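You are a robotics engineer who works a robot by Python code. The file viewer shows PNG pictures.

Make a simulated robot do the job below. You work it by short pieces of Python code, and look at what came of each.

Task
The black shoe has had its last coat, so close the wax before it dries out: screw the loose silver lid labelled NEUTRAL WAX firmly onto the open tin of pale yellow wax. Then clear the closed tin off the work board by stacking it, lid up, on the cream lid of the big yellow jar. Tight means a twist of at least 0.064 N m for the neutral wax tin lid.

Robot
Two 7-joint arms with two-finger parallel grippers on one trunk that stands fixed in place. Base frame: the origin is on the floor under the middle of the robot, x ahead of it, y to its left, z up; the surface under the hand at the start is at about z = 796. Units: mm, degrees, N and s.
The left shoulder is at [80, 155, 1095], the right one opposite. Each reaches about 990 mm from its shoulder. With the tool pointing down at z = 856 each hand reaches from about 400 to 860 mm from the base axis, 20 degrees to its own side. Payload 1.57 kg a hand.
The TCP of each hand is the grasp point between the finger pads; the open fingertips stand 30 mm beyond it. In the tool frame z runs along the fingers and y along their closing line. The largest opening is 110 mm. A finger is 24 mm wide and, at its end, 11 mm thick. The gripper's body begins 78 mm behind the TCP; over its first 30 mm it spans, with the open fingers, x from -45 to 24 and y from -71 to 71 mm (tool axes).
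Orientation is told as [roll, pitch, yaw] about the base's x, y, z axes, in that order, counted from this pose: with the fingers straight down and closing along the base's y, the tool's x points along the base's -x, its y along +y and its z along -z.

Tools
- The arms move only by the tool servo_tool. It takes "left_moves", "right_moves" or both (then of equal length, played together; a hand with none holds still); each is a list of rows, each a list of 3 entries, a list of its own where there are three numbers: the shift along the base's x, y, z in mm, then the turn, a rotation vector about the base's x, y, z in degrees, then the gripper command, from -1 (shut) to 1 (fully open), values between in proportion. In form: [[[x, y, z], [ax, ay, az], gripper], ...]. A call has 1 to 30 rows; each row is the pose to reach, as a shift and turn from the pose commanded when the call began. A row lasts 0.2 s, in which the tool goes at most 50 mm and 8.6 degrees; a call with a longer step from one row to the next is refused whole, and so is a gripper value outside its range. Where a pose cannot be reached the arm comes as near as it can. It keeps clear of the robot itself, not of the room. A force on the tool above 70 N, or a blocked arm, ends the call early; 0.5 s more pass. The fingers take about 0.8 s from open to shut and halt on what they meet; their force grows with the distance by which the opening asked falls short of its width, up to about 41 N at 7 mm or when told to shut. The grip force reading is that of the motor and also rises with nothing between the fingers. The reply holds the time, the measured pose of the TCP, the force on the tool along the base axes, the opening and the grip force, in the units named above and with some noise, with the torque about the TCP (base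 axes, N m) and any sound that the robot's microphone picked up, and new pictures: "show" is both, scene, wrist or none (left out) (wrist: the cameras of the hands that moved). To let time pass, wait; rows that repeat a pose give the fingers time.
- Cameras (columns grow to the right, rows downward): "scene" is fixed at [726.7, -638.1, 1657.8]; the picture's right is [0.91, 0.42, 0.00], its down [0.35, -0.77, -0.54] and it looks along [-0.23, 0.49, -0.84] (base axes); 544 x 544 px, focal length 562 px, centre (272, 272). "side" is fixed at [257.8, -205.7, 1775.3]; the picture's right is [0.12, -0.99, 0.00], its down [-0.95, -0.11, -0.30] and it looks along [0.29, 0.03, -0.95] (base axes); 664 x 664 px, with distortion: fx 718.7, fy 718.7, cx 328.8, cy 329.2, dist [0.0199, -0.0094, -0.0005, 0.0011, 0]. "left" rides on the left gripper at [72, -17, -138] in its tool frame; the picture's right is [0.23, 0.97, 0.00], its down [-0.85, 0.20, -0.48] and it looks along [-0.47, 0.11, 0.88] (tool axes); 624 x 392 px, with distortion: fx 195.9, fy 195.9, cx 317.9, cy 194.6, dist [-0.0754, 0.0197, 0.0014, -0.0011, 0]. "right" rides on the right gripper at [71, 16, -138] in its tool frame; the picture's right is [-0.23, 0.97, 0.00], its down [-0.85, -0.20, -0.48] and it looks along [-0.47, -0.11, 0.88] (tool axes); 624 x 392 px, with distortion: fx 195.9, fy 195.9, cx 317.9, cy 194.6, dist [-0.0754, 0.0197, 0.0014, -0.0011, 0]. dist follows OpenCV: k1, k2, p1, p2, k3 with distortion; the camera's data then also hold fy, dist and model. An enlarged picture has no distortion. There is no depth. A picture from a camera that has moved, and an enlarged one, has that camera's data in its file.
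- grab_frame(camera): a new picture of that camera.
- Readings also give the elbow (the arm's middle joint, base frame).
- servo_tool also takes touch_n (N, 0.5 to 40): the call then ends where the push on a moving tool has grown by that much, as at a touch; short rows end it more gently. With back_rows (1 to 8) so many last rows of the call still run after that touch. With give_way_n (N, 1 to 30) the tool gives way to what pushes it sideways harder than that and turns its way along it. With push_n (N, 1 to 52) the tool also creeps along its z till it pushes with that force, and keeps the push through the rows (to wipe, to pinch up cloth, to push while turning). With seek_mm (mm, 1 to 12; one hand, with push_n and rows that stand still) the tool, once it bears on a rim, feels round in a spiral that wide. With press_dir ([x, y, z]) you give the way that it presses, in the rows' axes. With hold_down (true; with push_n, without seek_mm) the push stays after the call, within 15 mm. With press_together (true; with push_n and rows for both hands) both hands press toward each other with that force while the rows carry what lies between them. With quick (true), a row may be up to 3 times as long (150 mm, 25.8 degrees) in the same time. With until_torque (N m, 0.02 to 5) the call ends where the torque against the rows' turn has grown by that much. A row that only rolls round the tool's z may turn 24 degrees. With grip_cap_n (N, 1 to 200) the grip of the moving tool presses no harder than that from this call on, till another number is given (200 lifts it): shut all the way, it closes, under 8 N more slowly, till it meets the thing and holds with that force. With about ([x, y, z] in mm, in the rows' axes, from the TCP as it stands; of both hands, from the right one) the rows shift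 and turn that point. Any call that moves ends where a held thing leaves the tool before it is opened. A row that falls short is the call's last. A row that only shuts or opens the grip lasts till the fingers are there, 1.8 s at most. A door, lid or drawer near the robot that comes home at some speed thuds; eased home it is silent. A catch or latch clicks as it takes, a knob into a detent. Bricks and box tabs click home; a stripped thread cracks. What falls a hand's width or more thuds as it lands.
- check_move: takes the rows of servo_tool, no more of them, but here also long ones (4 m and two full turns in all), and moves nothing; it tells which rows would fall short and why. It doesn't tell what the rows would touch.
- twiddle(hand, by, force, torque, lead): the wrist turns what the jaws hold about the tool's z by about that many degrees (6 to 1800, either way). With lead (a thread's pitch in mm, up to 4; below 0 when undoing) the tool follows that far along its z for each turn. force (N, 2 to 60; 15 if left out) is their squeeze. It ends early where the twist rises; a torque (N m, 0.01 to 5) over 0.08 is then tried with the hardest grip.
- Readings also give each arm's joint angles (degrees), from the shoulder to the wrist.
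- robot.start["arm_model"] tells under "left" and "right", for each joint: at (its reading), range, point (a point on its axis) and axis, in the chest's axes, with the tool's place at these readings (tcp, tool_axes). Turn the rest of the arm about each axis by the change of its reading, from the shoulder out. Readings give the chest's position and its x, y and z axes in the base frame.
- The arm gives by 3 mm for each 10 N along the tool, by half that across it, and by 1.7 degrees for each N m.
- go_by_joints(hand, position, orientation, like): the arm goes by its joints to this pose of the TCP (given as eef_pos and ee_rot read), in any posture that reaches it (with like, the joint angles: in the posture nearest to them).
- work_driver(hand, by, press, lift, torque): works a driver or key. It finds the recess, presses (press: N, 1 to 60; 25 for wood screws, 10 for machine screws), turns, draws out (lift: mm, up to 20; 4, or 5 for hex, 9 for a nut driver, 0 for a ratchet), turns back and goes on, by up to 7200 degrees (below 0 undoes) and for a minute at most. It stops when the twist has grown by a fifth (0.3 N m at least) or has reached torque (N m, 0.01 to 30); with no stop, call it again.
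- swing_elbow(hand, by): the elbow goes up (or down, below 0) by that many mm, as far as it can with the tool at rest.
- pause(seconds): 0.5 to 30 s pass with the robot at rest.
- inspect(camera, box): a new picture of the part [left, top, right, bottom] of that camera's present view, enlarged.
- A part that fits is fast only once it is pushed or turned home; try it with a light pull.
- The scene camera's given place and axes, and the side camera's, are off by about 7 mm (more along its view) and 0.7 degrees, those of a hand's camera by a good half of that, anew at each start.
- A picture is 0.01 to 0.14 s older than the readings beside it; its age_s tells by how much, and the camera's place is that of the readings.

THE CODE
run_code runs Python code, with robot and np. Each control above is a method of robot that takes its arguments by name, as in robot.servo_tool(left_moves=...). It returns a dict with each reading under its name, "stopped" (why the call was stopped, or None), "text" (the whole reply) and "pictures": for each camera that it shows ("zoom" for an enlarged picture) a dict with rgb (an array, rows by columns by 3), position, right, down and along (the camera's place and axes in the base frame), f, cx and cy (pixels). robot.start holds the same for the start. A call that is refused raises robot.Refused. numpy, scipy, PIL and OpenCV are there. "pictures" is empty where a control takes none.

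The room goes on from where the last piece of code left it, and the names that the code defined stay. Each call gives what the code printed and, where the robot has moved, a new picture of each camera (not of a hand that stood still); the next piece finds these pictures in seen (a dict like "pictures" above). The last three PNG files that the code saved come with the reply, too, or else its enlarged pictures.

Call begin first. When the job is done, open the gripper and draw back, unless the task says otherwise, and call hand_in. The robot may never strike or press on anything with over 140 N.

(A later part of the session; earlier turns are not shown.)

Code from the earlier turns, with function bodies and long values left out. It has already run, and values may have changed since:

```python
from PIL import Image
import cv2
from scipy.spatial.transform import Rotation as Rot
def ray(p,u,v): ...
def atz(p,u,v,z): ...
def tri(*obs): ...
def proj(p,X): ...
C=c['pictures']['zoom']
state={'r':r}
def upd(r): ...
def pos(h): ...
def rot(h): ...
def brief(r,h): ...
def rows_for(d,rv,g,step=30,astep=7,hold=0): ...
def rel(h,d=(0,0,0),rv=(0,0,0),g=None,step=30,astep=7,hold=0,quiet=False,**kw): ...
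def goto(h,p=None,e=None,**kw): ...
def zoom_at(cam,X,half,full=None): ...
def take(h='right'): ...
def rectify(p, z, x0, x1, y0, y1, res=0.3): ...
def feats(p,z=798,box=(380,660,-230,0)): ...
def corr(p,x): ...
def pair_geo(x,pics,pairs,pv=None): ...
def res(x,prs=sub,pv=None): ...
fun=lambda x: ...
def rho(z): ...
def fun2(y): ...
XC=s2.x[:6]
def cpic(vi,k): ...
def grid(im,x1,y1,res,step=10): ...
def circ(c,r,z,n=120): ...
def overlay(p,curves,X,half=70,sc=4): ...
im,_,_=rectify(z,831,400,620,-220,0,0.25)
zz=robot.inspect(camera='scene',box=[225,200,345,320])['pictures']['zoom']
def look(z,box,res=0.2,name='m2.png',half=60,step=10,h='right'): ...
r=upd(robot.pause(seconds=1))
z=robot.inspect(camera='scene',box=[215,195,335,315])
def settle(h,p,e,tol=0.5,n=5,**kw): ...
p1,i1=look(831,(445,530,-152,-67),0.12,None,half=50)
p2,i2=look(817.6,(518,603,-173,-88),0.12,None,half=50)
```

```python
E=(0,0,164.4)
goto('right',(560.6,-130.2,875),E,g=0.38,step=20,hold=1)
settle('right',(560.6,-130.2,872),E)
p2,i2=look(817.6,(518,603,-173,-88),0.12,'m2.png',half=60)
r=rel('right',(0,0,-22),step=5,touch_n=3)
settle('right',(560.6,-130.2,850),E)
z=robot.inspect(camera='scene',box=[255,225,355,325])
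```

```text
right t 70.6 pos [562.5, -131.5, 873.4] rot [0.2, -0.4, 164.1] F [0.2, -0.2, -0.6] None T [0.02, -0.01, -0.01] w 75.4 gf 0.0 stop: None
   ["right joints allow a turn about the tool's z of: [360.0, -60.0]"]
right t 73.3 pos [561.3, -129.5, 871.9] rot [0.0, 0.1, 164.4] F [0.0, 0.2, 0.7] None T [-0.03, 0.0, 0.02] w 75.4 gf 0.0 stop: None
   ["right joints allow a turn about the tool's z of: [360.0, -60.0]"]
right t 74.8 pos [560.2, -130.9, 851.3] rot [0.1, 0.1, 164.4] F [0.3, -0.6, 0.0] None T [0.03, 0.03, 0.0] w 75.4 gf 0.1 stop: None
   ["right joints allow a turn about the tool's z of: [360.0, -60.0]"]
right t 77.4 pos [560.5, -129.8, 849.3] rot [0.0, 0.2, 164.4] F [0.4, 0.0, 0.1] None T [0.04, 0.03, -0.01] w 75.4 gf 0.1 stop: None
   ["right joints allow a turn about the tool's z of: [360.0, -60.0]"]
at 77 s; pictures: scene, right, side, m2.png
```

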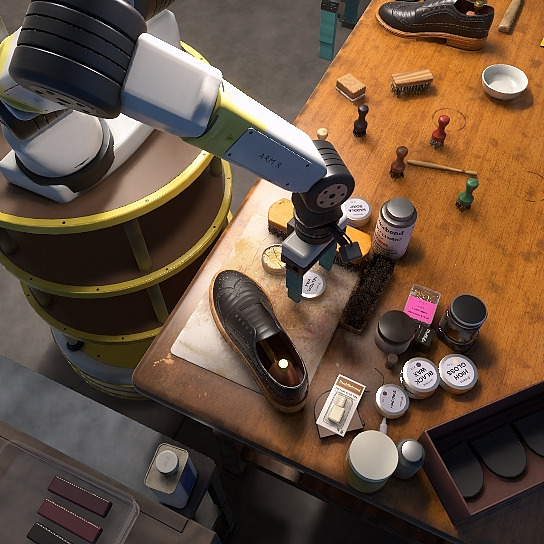

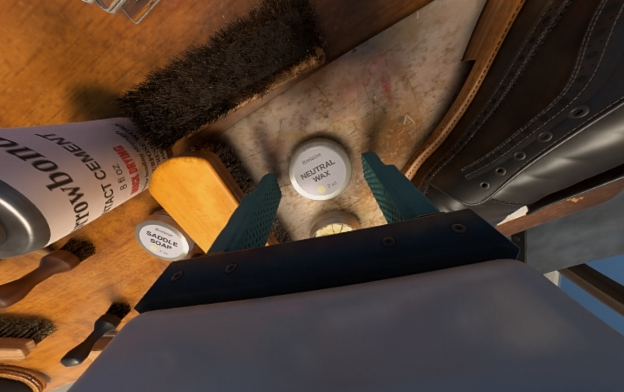

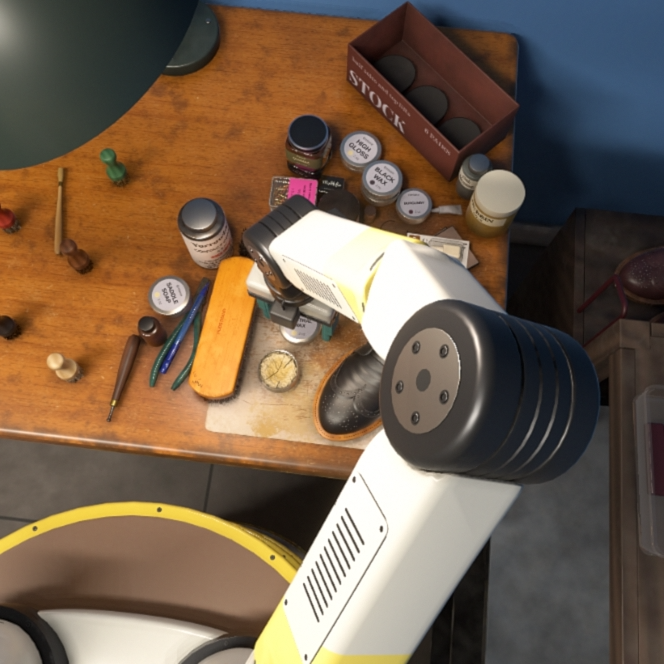

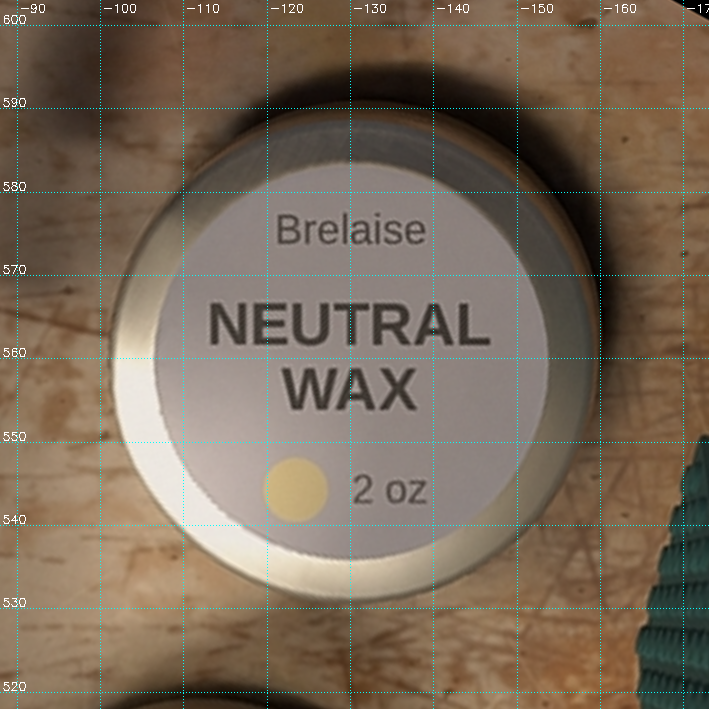

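```python
r=rel('right',(0,0,-11),step=2,touch_n=3)
settle('right',(560.2,-130.2,837),E,tol=0.6,n=6)
r=rel('right',g=-1,hold=3,grip_cap_n=28)
r=upd(robot.pause(seconds=1));brief(r,'right')
grasp_pos=pos('right');grasp_rot=rot('right')
z=robot.inspect(camera='right',box=[240,110,400,210])
z2=robot.inspect(camera='scene',box=[270,250,340,320])
```

```text
right t 79.1 pos [559.6, -128.1, 839.1] rot [0.0, 0.2, 164.4] F [0.1, -0.8, 0.0] None T [-0.02, -0.01, -0.02] w 75.4 gf 0.0 stop: None
   ["right joints allow a turn about the tool's z of: [360.0, -60.0]"]
right t 82.6 pos [560.4, -130.8, 835.7] rot [0.0, 0.0, 164.5] F [0.0, -0.4, -0.9] None T [-0.02, 0.01, 0.04] w 75.4 gf 0.1 stop: None
   ["right joints allow a turn about the tool's z of: [360.0, -70.0]"]
right t 85.2 pos [560.7, -130.5, 835.9] rot [-0.1, 0.0, 163.8] F [0.1, -0.6, -0.1] [0.05, -0.08, -0.03] T [0.01, 0.04, 0.04] w 57.8 gf 22.9 stop: None
   ["right joints allow a turn about the tool's z of: [360.0, -70.0]"]
right t 86.2 pos [560.7, -130.5, 835.9] rot [-0.1, 0.0, 163.8] F [-0.3, 0.3, 0.1] [0.06, 0.04, -0.01] T [0.04, 0.0, 0.01] w 57.8 gf 23.2 stop: None
at 86 s; pictures: scene, right, side, 140_zoom.png, 141_zoom.png
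```

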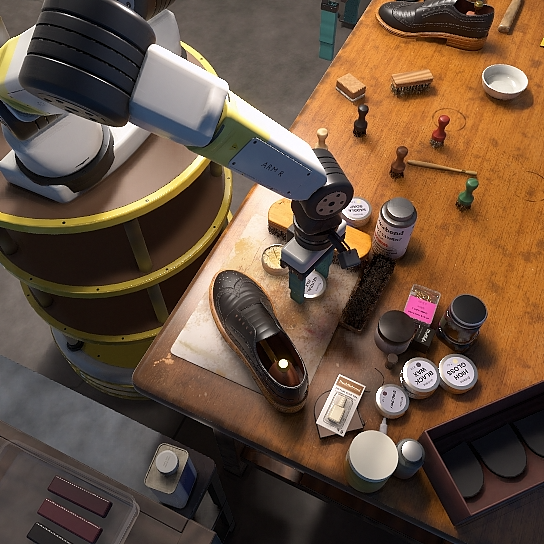

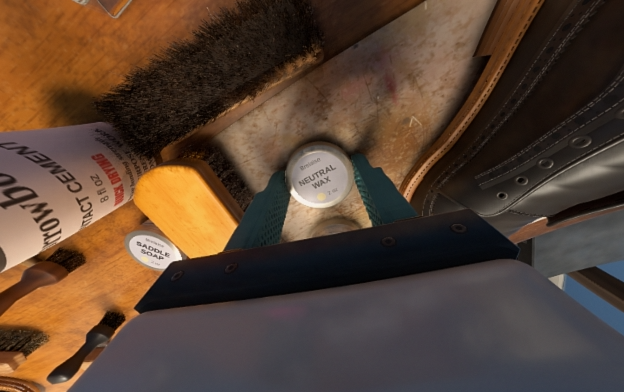

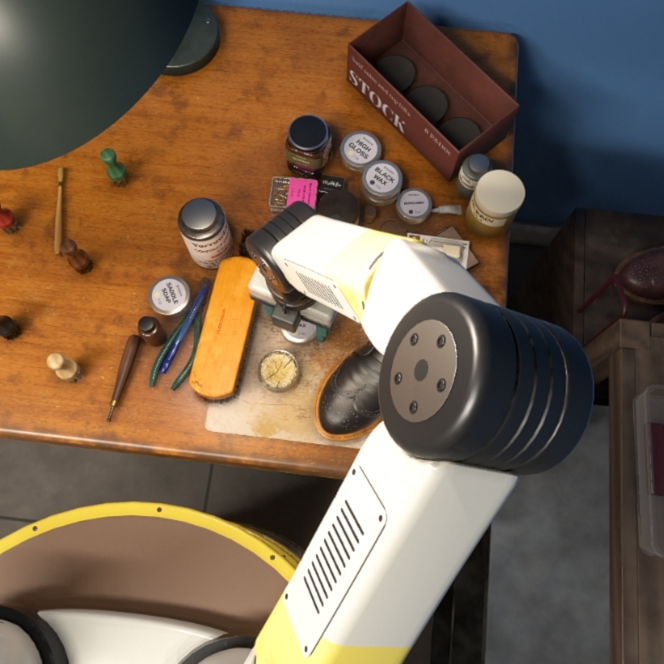

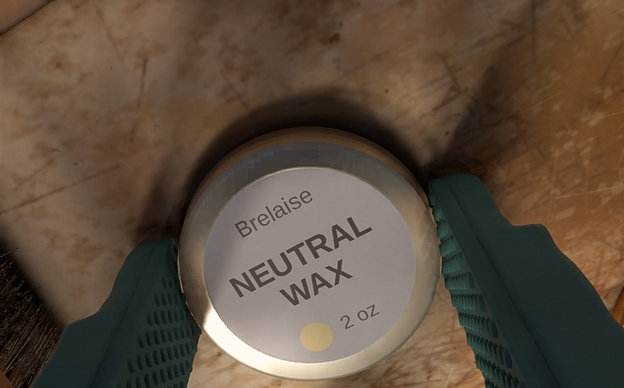

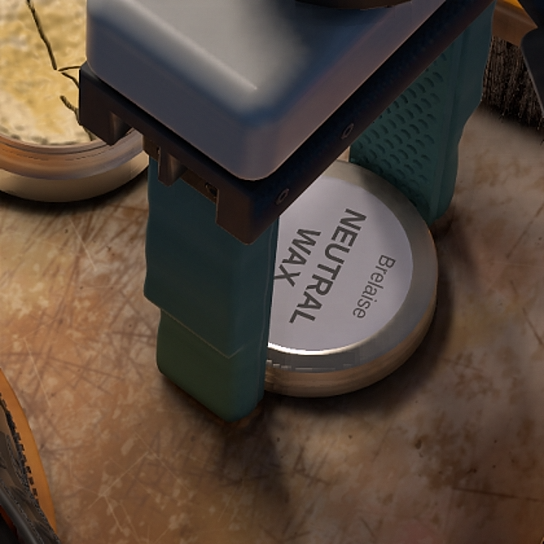

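```python
zg=corr(z['pictures']['zoom'],XC)
rel('right',(0,0,45),step=10,hold=1)
goto('right',(535,-123,885),(0,0,163.8),step=15,hold=2)
r=upd(robot.pause(seconds=1));brief(r,'right')
z=robot.inspect(camera='right',box=[240,110,400,210]);zh=corr(z['pictures']['zoom'],XC)
zl=817.6+pos('right')[2]-grasp_pos[2]
P=pos('right')
i1,_,_=rectify(zg,817.6,grasp_pos[0]-40,grasp_pos[0]+40,grasp_pos[1]-40,grasp_pos[1]+40,0.125)
i2,_,_=rectify(zh,zl,P[0]-40,P[0]+40,P[1]-40,P[1]+40,0.125)
Image.fromarray(np.hstack([grid(i1[:640,:640],40,40,0.125),grid(i2[:640,:640],40,40,0.125)])).save('m.png')
s_=robot.inspect(camera='side',box=[230,320,330,420])['pictures']['zoom']
Image.fromarray(s_['rgb']).save('m2.png')
```

```text
right t 87.6 pos [561.0, -130.2, 878.8] rot [-0.1, 0.0, 163.8] F [0.9, 0.7, -0.2] None T [0.05, 0.01, 0.0] w 57.8 gf 23.2 stop: None
   ["right joints allow a turn about the tool's z of: [360.0, -60.0]"]
right t 88.8 pos [535.7, -123.0, 885.8] rot [-0.1, 0.0, 163.8] F [-0.1, 0.5, -0.5] [-0.17, -0.09, -0.32] T [0.0, 0.0, 0.03] w 57.8 gf 23.3 stop: None
   ["right joints allow a turn about the tool's z of: [360.0, -70.0]"]
right t 89.8 pos [535.7, -123.0, 885.8] rot [-0.1, 0.0, 163.8] F [-1.0, 0.3, -0.2] [-0.13, 0.04, -0.2] T [0.0, 0.03, 0.01] w 57.8 gf 24.2 stop: None
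at 90 s; pictures: scene, right, side, m.png, m2.png
```

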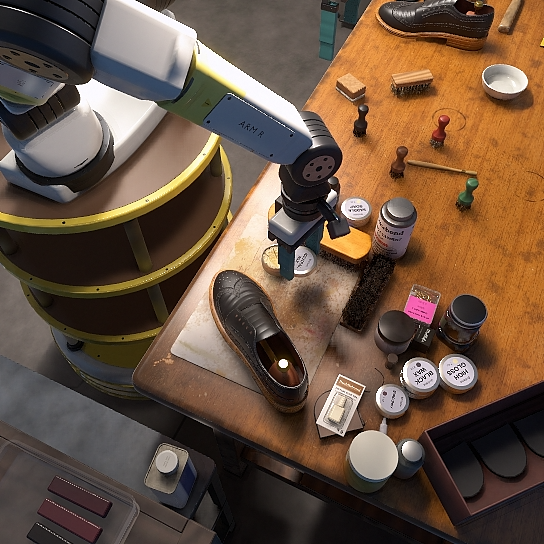

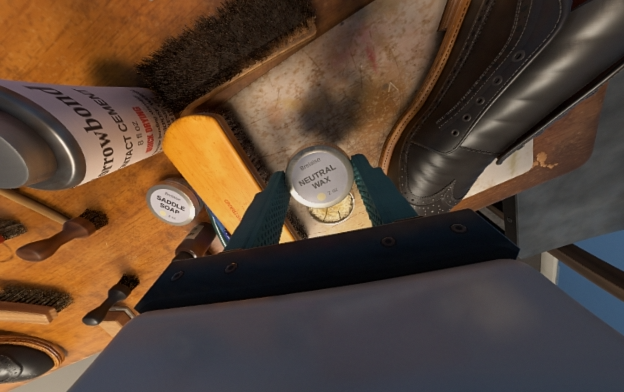

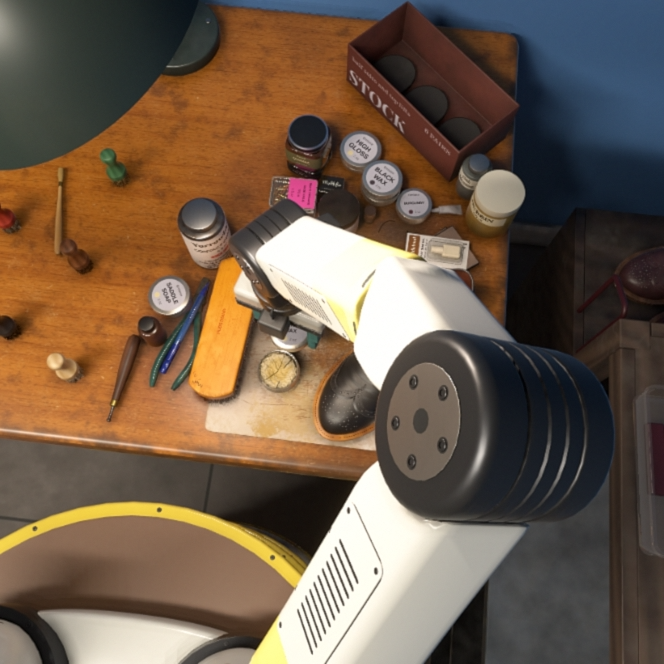

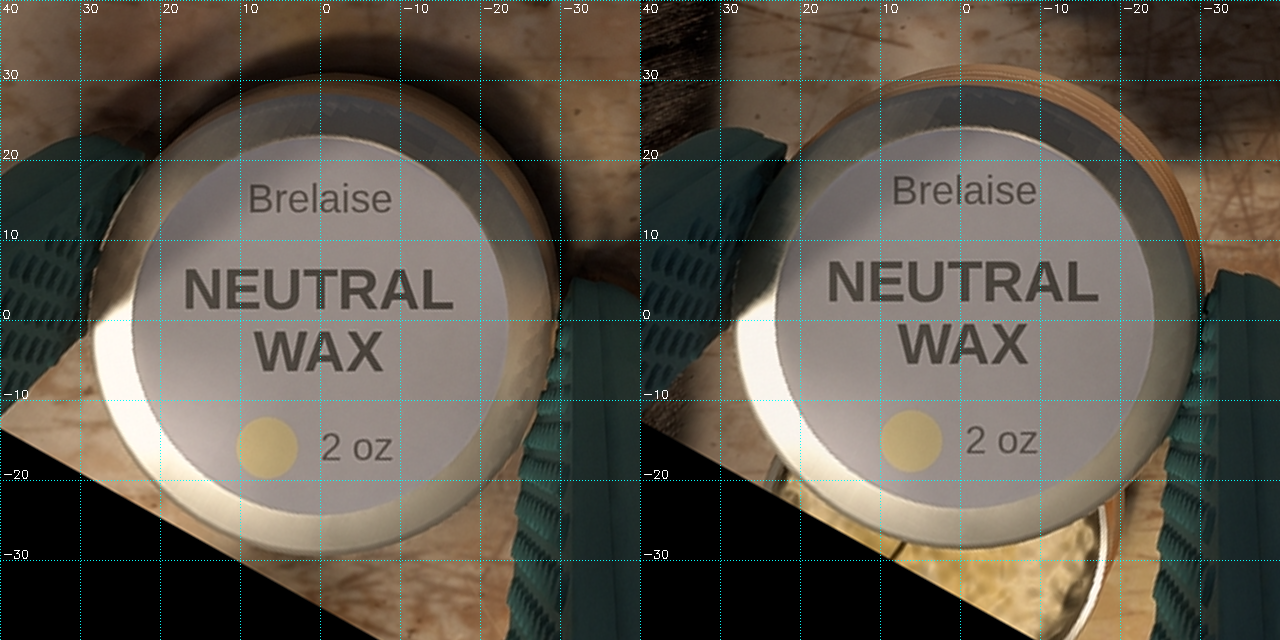

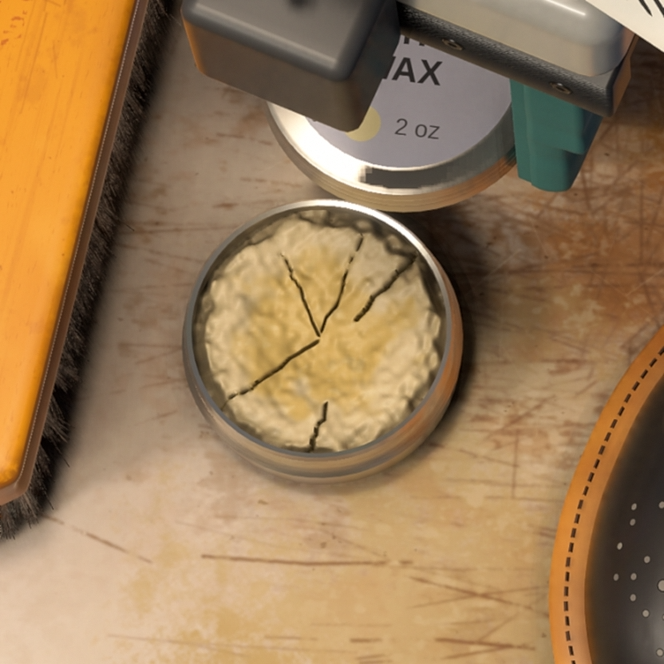

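```python
E=(0,0,163.8)
goto('right',(445,-100,893),E,step=20,hold=2)
r=upd(robot.pause(seconds=0.6))
p1,i1=look(831,(445,530,-152,-67),0.12,None,half=50)
goto('right',(487.3,-110.2,872),E,step=10,hold=1)
settle('right',(487.3,-110.2,868),E)
Image.fromarray(grid(i1,530,-67,0.12)).save('m.png')
s_=robot.inspect(camera='side',box=[240,330,320,410])['pictures']['zoom']
s2_=robot.inspect(camera='scene',box=[240,220,315,295])['pictures']['zoom']
Image.fromarray(np.hstack([cv2.resize(s_['rgb'],(600,600)),cv2.resize(s2_['rgb'],(600,600))])).save('m2.png')
```

```text
right t 91.3 pos [444.4, -99.2, 894.3] rot [-0.1, 0.0, 163.8] F [0.3, 0.6, 0.3] [-0.78, -0.26, 0.1] T [0.03, 0.0, 0.0] w 57.8 gf 23.3 stop: None
   ["right joints allow a turn about the tool's z of: [360.0, -80.0]"]
right t 93.5 pos [487.3, -109.6, 870.9] rot [-0.1, 0.0, 163.9] F [-0.6, 0.7, -0.5] None T [0.03, -0.02, -0.01] w 57.8 gf 23.4 stop: None
   ["right joints allow a turn about the tool's z of: [360.0, -80.0]"]
right t 96.0 pos [486.1, -110.1, 868.7] rot [0.3, 0.1, 163.8] F [-1.3, -0.2, -0.4] None T [-0.01, 0.02, 0.03] w 57.8 gf 23.4 stop: None
   ["right joints allow a turn about the tool's z of: [360.0, -80.0]"]
at 96 s; pictures: scene, right, side, m.png, m2.png
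```

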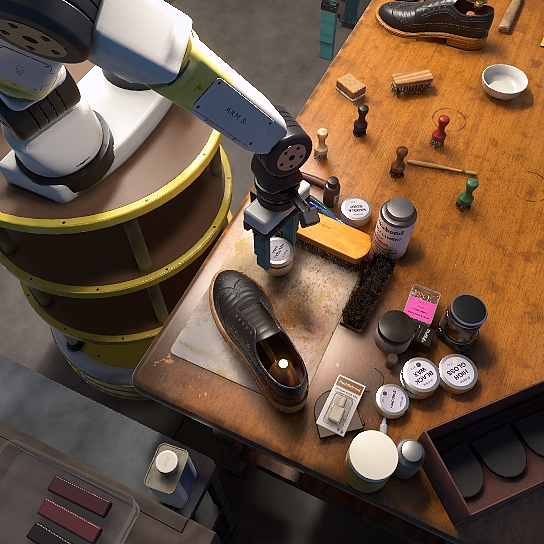

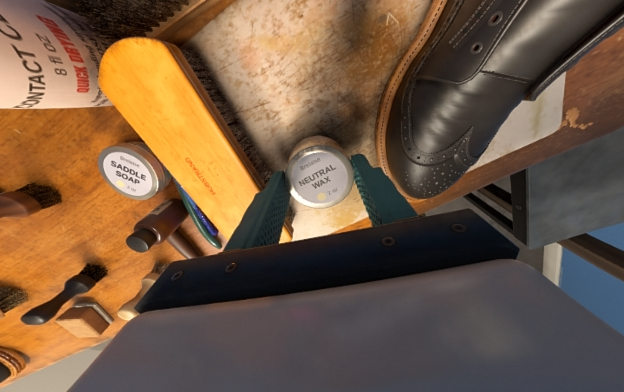

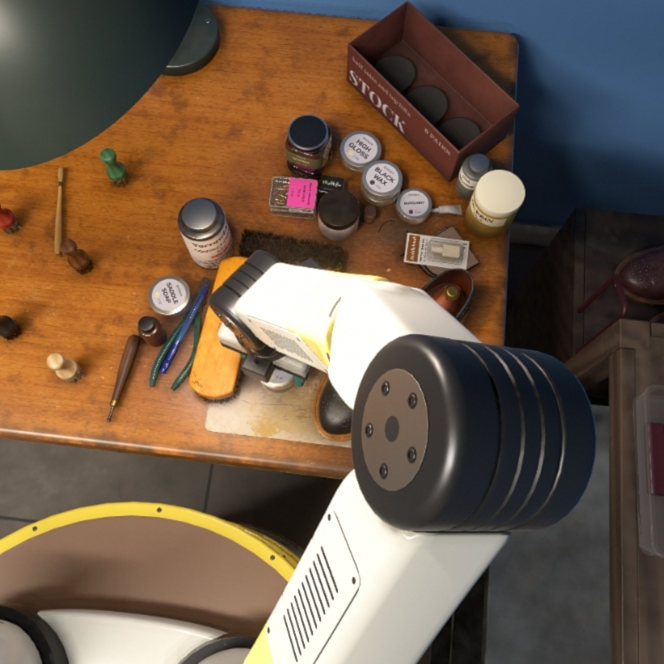

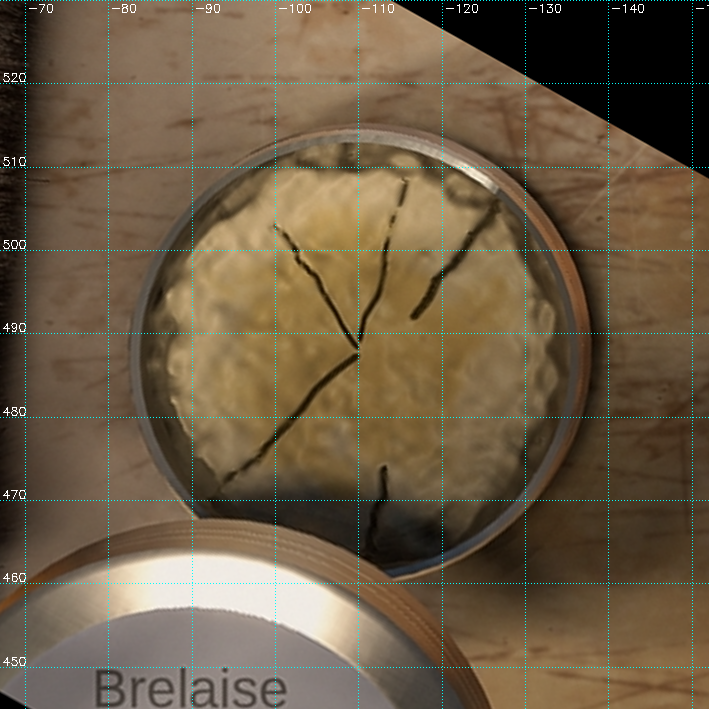

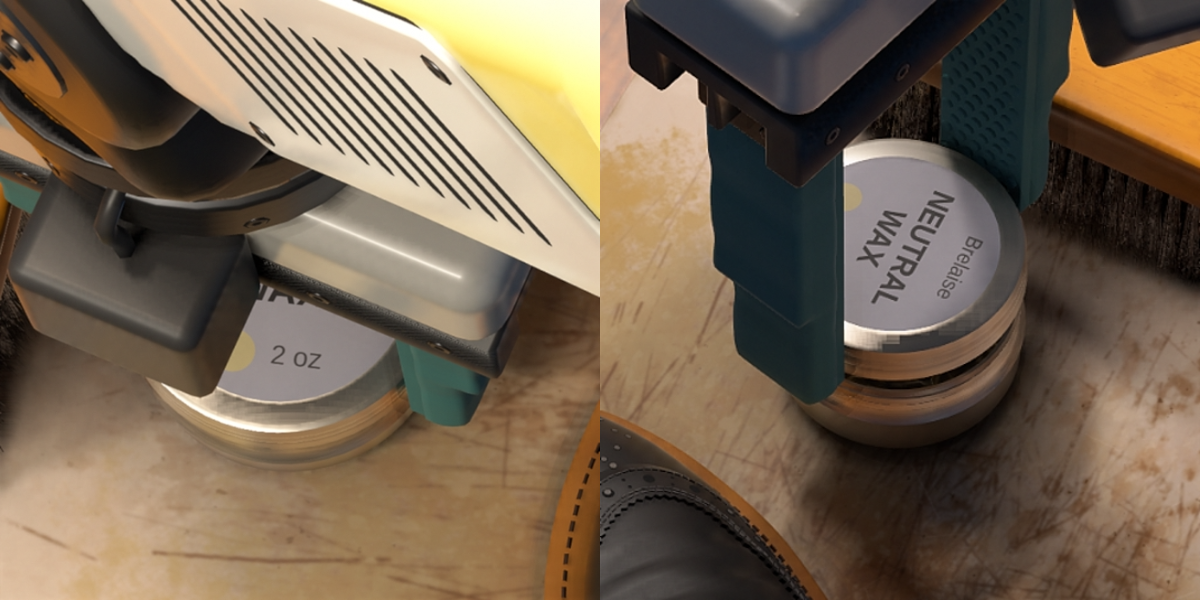

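```python
E=(0,0,163.8)
tgt=np.array([487.2,-109.7])
def creep(h,xy,zto,E,dz=1.5,gain=0.5,touch=2.5,verbose=True):
    for i in range(30):
        P=pos(h)
        if P[2]<=zto: break
        d=np.r_[np.clip((np.array(xy)-P[:2])*gain,-1,1),-min(dz,P[2]-zto+0.3)]
        rv=(Rot.from_euler('xyz',E,degrees=True)*rot(h).inv()).as_rotvec(degrees=True)*0.3
        r=rel(h,d,rv,step=1.0,hold=2,touch_n=touch,quiet=True)
        if verbose: print(r[h+'_eef_pos'],r[h+'_ee_rot'],r.get(h+'_mean force'),r[h+'_force'],r[h+'_ft_torque'],r['stopped'] and 'STOP')
        mf=r.get(h+'_mean force') or r[h+'_force']
        if r['stopped'] or mf[2]>touch: break
creep('right',tgt,850,E)
s2_=robot.inspect(camera='scene',box=[240,220,315,295])['pictures']['zoom']
z=robot.inspect(camera='right',box=[240,110,400,210])
```

```text
[486.8, -110.5, 865.3] [0.4, 0.0, 163.8] [0.11, -0.52, -0.03] [0.0, -0.1, 0.2] [0.0, 0.0, -0.04] None
[487.0, -110.5, 864.6] [0.3, 0.0, 163.9] [-0.48, 0.19, -0.19] [-0.6, -0.3, -0.3] [-0.01, 0.03, 0.02] None
[488.6, -110.0, 863.2] [-0.1, 0.1, 163.8] [0.35, 0.23, -0.36] [0.3, 0.7, -0.8] [-0.03, 0.01, 0.01] None
[486.4, -110.9, 863.7] [-0.1, 0.1, 163.8] [0.16, -0.01, 0.14] [0.0, -0.8, 0.8] [0.0, 0.0, 0.0] None
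[487.4, -110.6, 859.8] [-0.1, 0.0, 163.8] [-0.21, -0.14, -0.21] [0.7, 0.9, -0.3] [0.02, -0.03, 0.0] None
[486.9, -109.6, 858.3] [-0.1, 0.0, 163.8] [0.27, 0.28, -0.12] [-0.8, 0.3, -0.7] [0.02, 0.04, 0.02] None
[486.9, -109.4, 857.8] [-0.1, 0.0, 163.8] [-0.36, 0.16, -0.18] [-0.4, -0.7, -0.9] [0.04, 0.02, 0.01] None
[488.0, -112.2, 855.2] [-0.1, 0.0, 163.8] [-0.32, 0.3, 0.49] [-0.1, -0.3, 0.5] [0.01, -0.01, -0.01] None
[486.3, -110.3, 854.5] [-0.1, 0.0, 163.8] [-0.04, -0.31, -0.02] [-0.1, -0.5, 0.7] [0.06, 0.0, -0.03] None
[486.0, -108.6, 854.1] [-0.1, 0.0, 163.8] [-0.45, -0.56, 0.11] [-0.5, 0.7, -0.4] [-0.03, -0.01, 0.03] None
[486.7, -108.2, 851.6] [-0.1, 0.0, 163.8] [-0.01, -0.26, -0.24] [-0.1, 0.1, 0.0] [0.02, -0.01, 0.0] None
[487.2, -109.7, 851.3] [-0.1, 0.1, 163.8] None [-0.3, -0.2, -0.3] [0.02, 0.02, 0.01] STOP
at 108 s; pictures: scene, right, side, 174_zoom.png, 175_zoom.png
```

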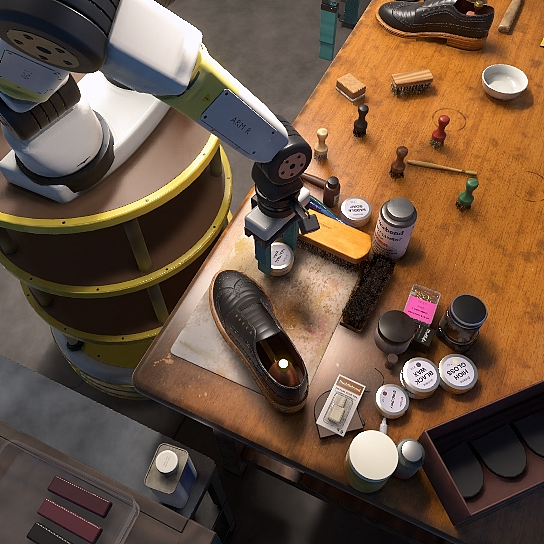

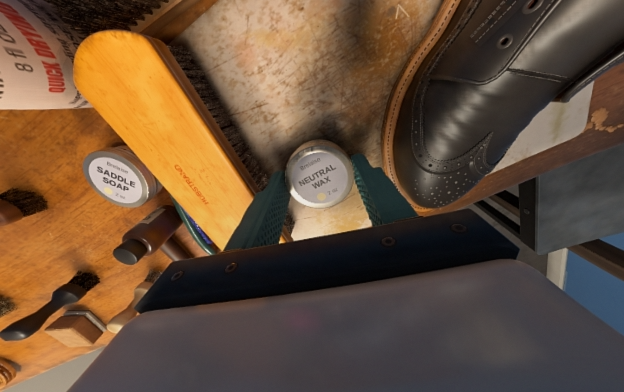

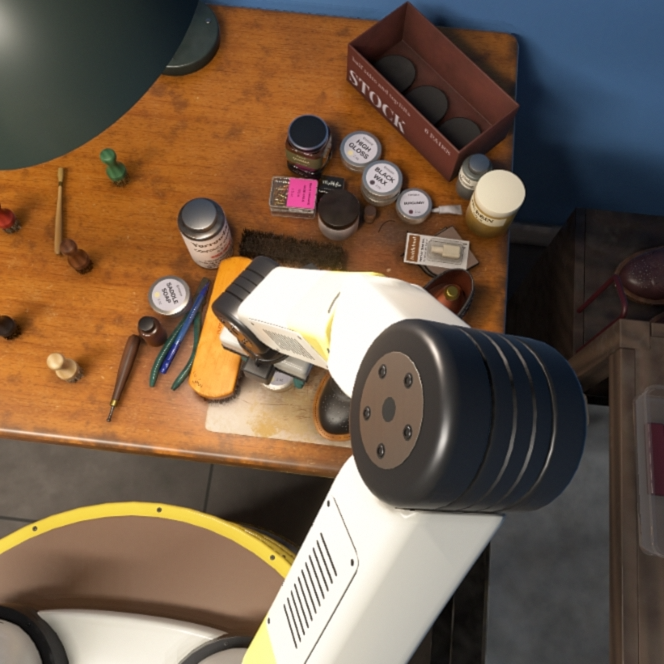

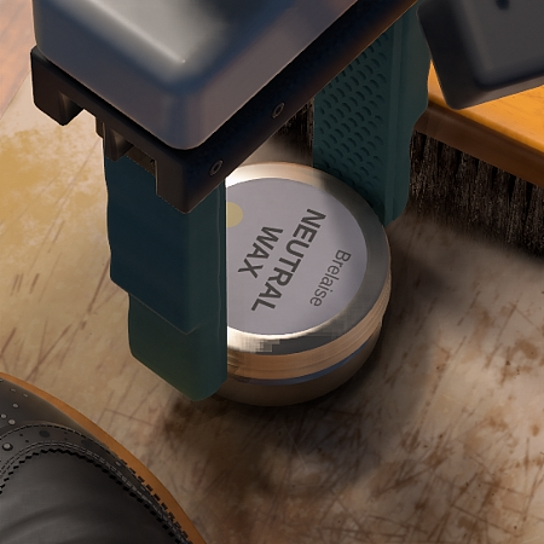

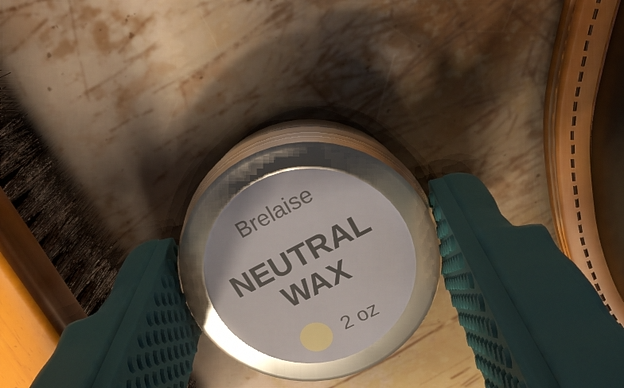

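```python
def tq(h='right',n=8):
    T=[];Fm=[]
    for i in range(n):
        r=upd(robot.pause(seconds=0.5));T.append(r[h+'_ft_torque']);Fm.append(r[h+'_mean force'])
    return np.mean(T,0).round(3),np.mean(Fm,0).round(2)
np.set_printoptions(precision=3,suppress=True)
print('zero',tq(n=12))
r=rel('right',hold=7,push_n=8)
print(tq())
for k in range(4):
    r=rel('right',rv=(0,0,-30),astep=5,push_n=8,until_torque=0.12)
    print(tq(n=6))
    if r['stopped']: break
s2_=robot.inspect(camera='scene',box=[240,220,315,295])['pictures']['zoom']
z=robot.inspect(camera='right',box=[240,110,400,210])
```

```text
zero (array([-0.003, -0.   , -0.008]), array([ 0.14,  0.05, -0.52]))
right t 115.9 pos [488.3, -109.6, 851.8] rot [-0.1, 0.1, 163.8] F [-1.1, 0.9, 10.9] [-1.02, -0.01, 7.5] T [-0.02, 0.05, -0.01] w 57.8 gf 23.4 stop: None
   ["right joints allow a turn about the tool's z of: [360.0, -80.0]"]
(array([-0.009,  0.041, -0.005]), array([-1.  , -0.05, 10.13]))
right t 121.6 pos [488.4, -110.0, 850.6] rot [-0.1, 0.3, 134.0] F [1.4, 0.7, 7.3] None T [0.02, 0.02, 0.02] w 57.8 gf 23.2 stop: None
   ["right joints allow a turn about the tool's z of: [360.0, -110.0]"]
(array([ 0.02 ,  0.033, -0.005]), array([0.68, 0.37, 6.75]))
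right t 126.2 pos [488.4, -110.0, 850.3] rot [0.0, 0.0, 104.1] F [0.9, -0.2, 6.0] None T [-0.01, 0.0, 0.03] w 57.8 gf 23.1 stop: None
   ["right joints allow a turn about the tool's z of: [330.0, -140.0]"]
(array([-0.003,  0.013, -0.013]), array([ 0.19, -0.  ,  6.33]))
right t 130.8 pos [487.7, -109.9, 851.8] rot [0.1, -0.1, 74.1] F [0.5, 0.2, 6.9] None T [0.0, -0.07, 0.03] w 57.8 gf 23.7 stop: None
   ["right joints allow a turn about the tool's z of: [300.0, -170.0]"]
(array([ 0.002, -0.027,  0.002]), array([0.87, 0.25, 6.65]))
right t 135.4 pos [487.6, -109.9, 851.6] rot [0.0, 0.1, 44.1] F [0.1, -2.8, 9.6] None T [-0.02, 0.03, 0.01] w 57.8 gf 22.4 stop: None
   ["right joints allow a turn about the tool's z of: [270.0, -200.0]"]
(array([-0.003,  0.028,  0.002]), array([-0.22, -1.29,  9.48]))
at 139 s; pictures: scene, right, side, 226_zoom.png, 227_zoom.png
```

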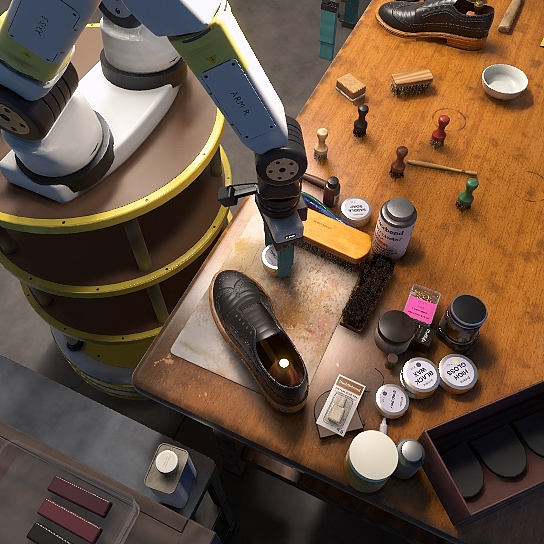

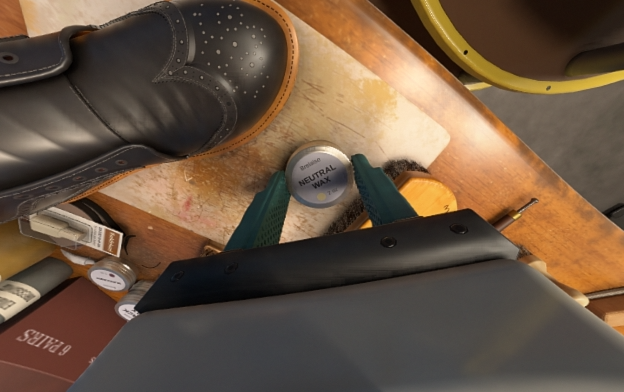

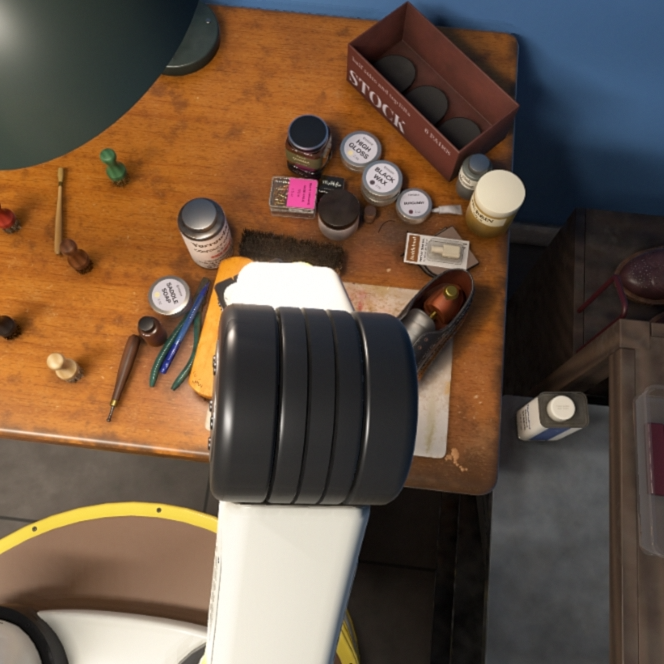

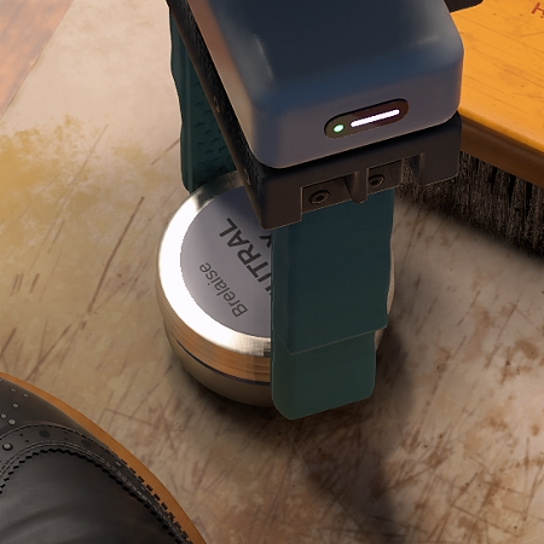

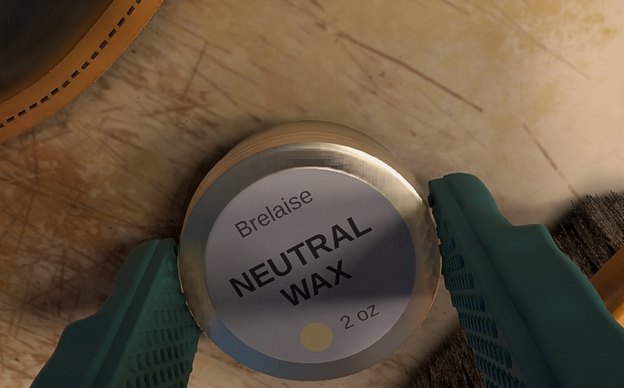

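```python
for i in range(5):
    r=rel('right',(0,0,1.0),hold=3,quiet=True)
    print(r['right_eef_pos'],r['right_mean force'])
    if r['right_mean force'][2]<1.0: break
r=rel('right',(38,-13,0),step=3,hold=2,touch_n=6)
print(tq(n=4))
s2_=robot.inspect(camera='scene',box=[250,230,325,305])['pictures']['zoom']
```

```text
[487.6, -109.7, 851.6] [0.62, 0.79, 3.67]
[487.5, -109.7, 851.6] [0.82, 0.97, 4.12]
[487.9, -109.2, 850.2] [0.52, 0.48, 1.72]
[488.6, -111.8, 850.6] [-0.28, 0.28, -0.59]
right t 145.5 pos [524.9, -123.1, 850.1] rot [0.1, 0.0, 44.1] F [-0.7, 0.4, 0.7] [-0.03, 0.5, 0.88] T [0.03, 0.02, 0.01] w 57.8 gf 23.5 stop: None
   ["right joints allow a turn about the tool's z of: [270.0, -190.0]"]
(array([0.032, 0.005, 0.005]), array([0.08, 0.18, 1.15]))
at 148 s; pictures: scene, right, side, 238_zoom.png
```

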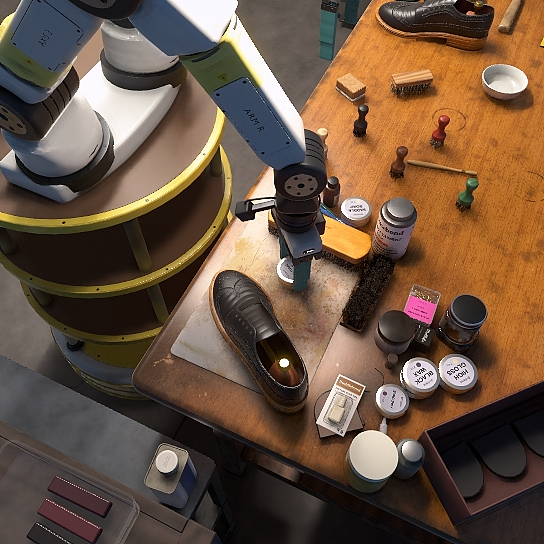

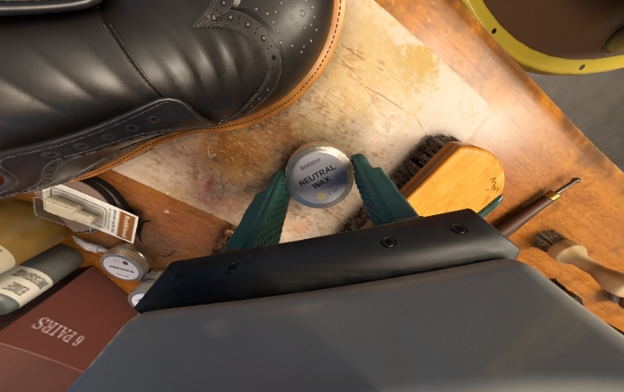

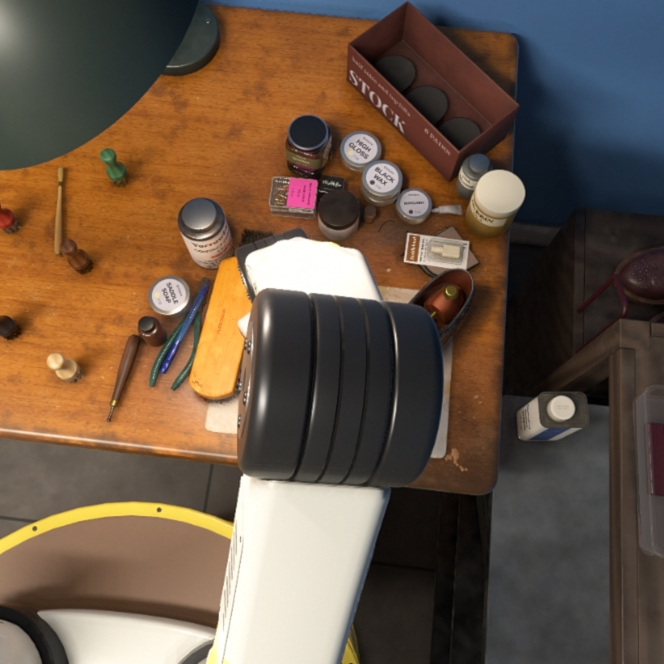

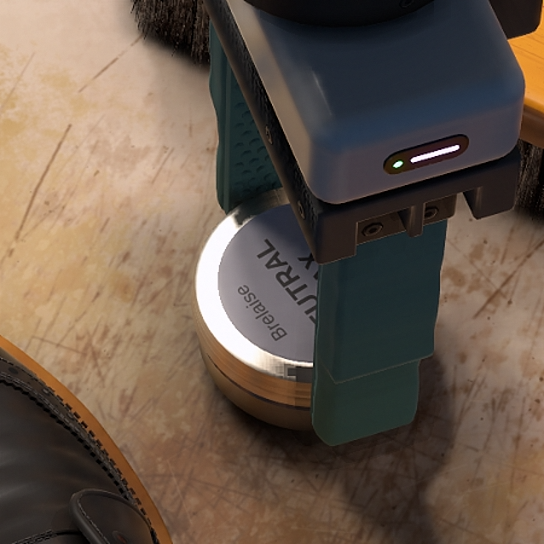

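```python
r=rel('right',hold=7,push_n=15)
print(tq(n=6))
for k in range(7):
    r=rel('right',rv=(0,0,-25),astep=3,push_n=15,until_torque=0.12)
    T,Fm=tq(n=6);print(T,Fm)
    if r['stopped'] or abs(T[2])>0.08: break
s2_=robot.inspect(camera='scene',box=[250,230,325,305])['pictures']['zoom']
z=robot.inspect(camera='right',box=[240,110,400,210])
```

```text
right t 149.3 pos [525.1, -123.1, 849.9] rot [0.1, 0.1, 44.1] F [-2.7, 0.1, 14.8] [-1.79, 0.1, 13.55] T [0.01, 0.07, -0.03] w 57.8 gf 23.3 stop: None
   ["right joints allow a turn about the tool's z of: [270.0, -190.0]"]
(array([-0.012,  0.065,  0.002]), array([-1.88, -0.23, 15.14]))
right t 154.6 pos [525.7, -123.5, 849.3] rot [0.0, 0.2, 18.8] F [-2.1, -1.8, 15.4] None T [-0.05, 0.04, -0.02] w 57.8 gf 23.3 stop: None
   ["right joints allow a turn about the tool's z of: [240.0, -220.0]"]
[0.    0.03  0.003] [-1.18 -1.13 15.14]
right t 160.5 pos [525.5, -123.4, 850.4] rot [0.1, -0.2, -6.0] F [0.4, -2.0, 14.7] None T [-0.04, 0.06, 0.1] w 57.8 gf 23.4 stop: None
   ["right joints allow a turn about the tool's z of: [220.0, -240.0]"]
[-0.022  0.022  0.022] [ 0.05 -0.6  14.54]
right t 166.1 pos [525.7, -123.4, 850.4] rot [0.1, -0.1, -19.6] F [-0.2, -0.6, 0.2] None T [-0.04, 0.01, 0.01] w 57.8 gf 23.8 stop: stopped in row 7 (right hand): the torque grew by the amount asked; the commanded pose is now the measured one
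   ["right joints allow a turn about the tool's z of: [210.0, -250.0]", 'stopped in row 7 (right hand): the torque grew by the amount asked; the commanded pose is now the measured one']
[-0.005  0.005  0.003] [-0.09  0.05 -0.56]
at 169 s; pictures: scene, right, side, 268_zoom.png, 269_zoom.png
```

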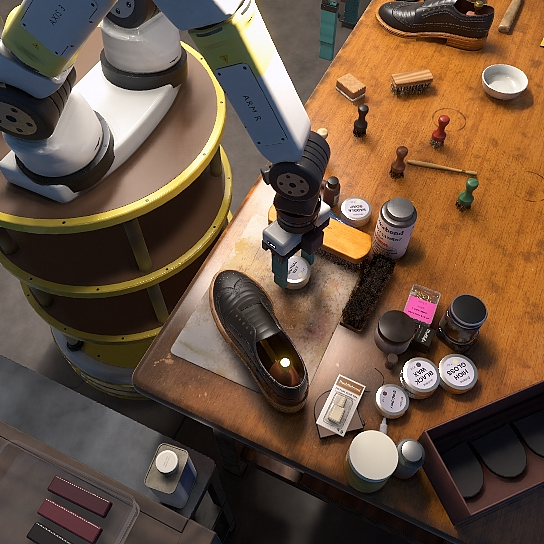

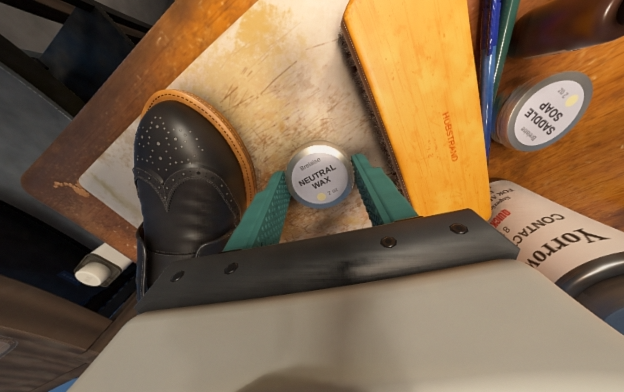

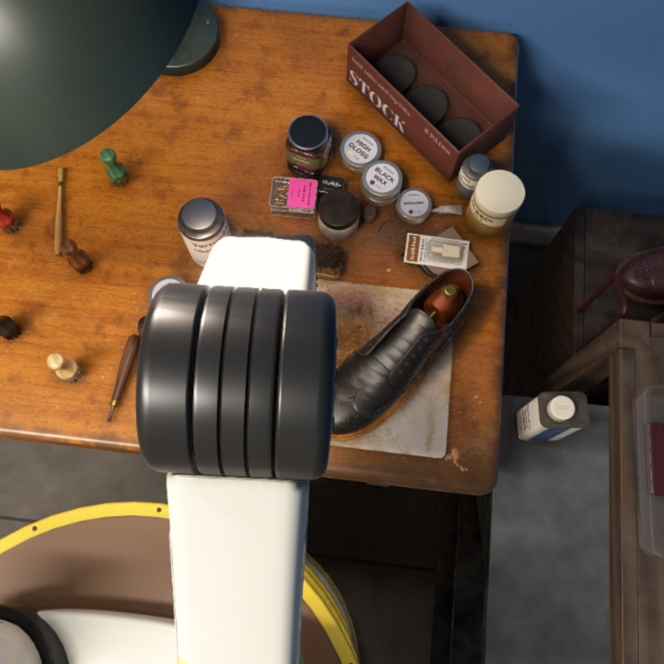

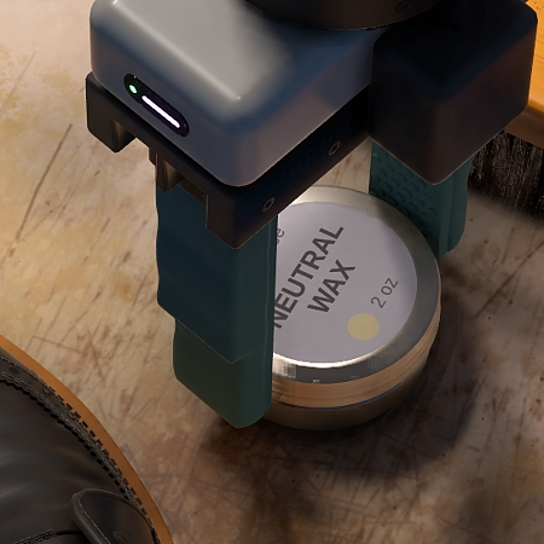

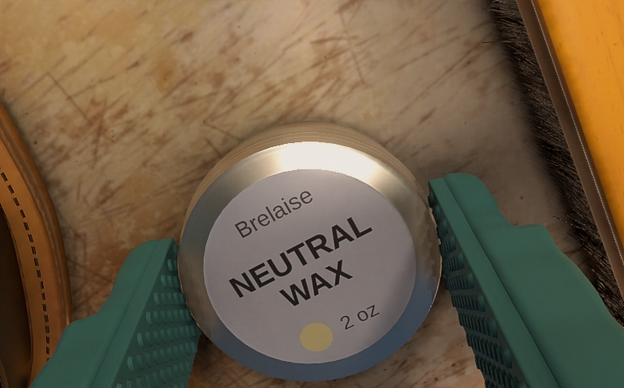

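```python
r=rel('right',hold=7,push_n=15)
print(tq(n=6))
for k in range(6):
    r=rel('right',rv=(0,0,-3),astep=1.5,push_n=15,until_torque=0.25,quiet=True)
    Ts=[r['right_ft_torque'][2]]
    for i in range(8):
        r2=upd(robot.pause(seconds=0.5));Ts.append(r2['right_ft_torque'][2])
    print(r['right_eef_pos'],r['right_ee_rot'],r2['right_ee_rot'],r2['right_mean force'],Ts,round(np.mean(Ts[1:]),3),r['stopped'],[l for l in r['text'].split('\n') if 'sound' in l.lower() or 'heard' in l.lower()])
    if r['stopped'] or np.mean(Ts[1:])>0.12: break
```

```text
right t 170.9 pos [526.0, -123.3, 850.2] rot [0.0, 0.0, -19.7] F [-2.2, 0.1, 15.0] [-1.92, -0.35, 13.35] T [-0.01, 0.06, 0.02] w 57.8 gf 23.4 stop: None
   ["right joints allow a turn about the tool's z of: [210.0, -250.0]"]
(array([-0.007,  0.038,  0.015]), array([-1.69, -0.31, 14.57]))
[526.3, -123.2, 849.9] [0.1, -0.2, -22.3] [0.2, -0.4, -22.7] [0.13, -0.78, 14.29] [0.15, 0.1, 0.03, 0.03, 0.01, 0.0, -0.02, -0.02, 0.0] 0.016 None []
[527.9, -123.1, 849.6] [0.1, -0.4, -25.4] [0.2, -0.5, -25.6] [0.03, -0.3, 14.16] [0.15, 0.07, 0.04, 0.02, 0.0, -0.01, 0.0, 0.03, 0.01] 0.02 None []
[528.3, -123.1, 849.5] [0.3, -0.6, -28.2] [0.2, -0.4, -28.7] [1.13, -0.28, 13.94] [0.12, 0.08, 0.02, 0.02, -0.01, 0.03, 0.0, -0.02, -0.01] 0.014 None []
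[528.2, -123.0, 849.5] [0.3, -0.3, -31.5] [0.4, -0.3, -31.8] [0.01, -0.54, 15.1] [0.14, 0.09, 0.02, 0.0, 0.04, -0.01, -0.02, 0.0, 0.01] 0.016 None []
[528.2, -122.9, 849.4] [0.3, -0.4, -34.4] [0.2, -0.3, -34.8] [-0.4, -0.85, 14.58] [0.14, 0.05, 0.06, 0.0, 0.04, 0.05, 0.02, 0.03, 0.01] 0.032 None []
[528.2, -122.8, 849.4] [0.2, -0.4, -37.3] [0.2, -0.4, -37.7] [-0.22, -0.49, 14.98] [0.11, 0.09, 0.01, 0.0, 0.0, 0.02, -0.01, 0.0, 0.01] 0.015 None []
at 203 s; pictures: scene, right, side
```

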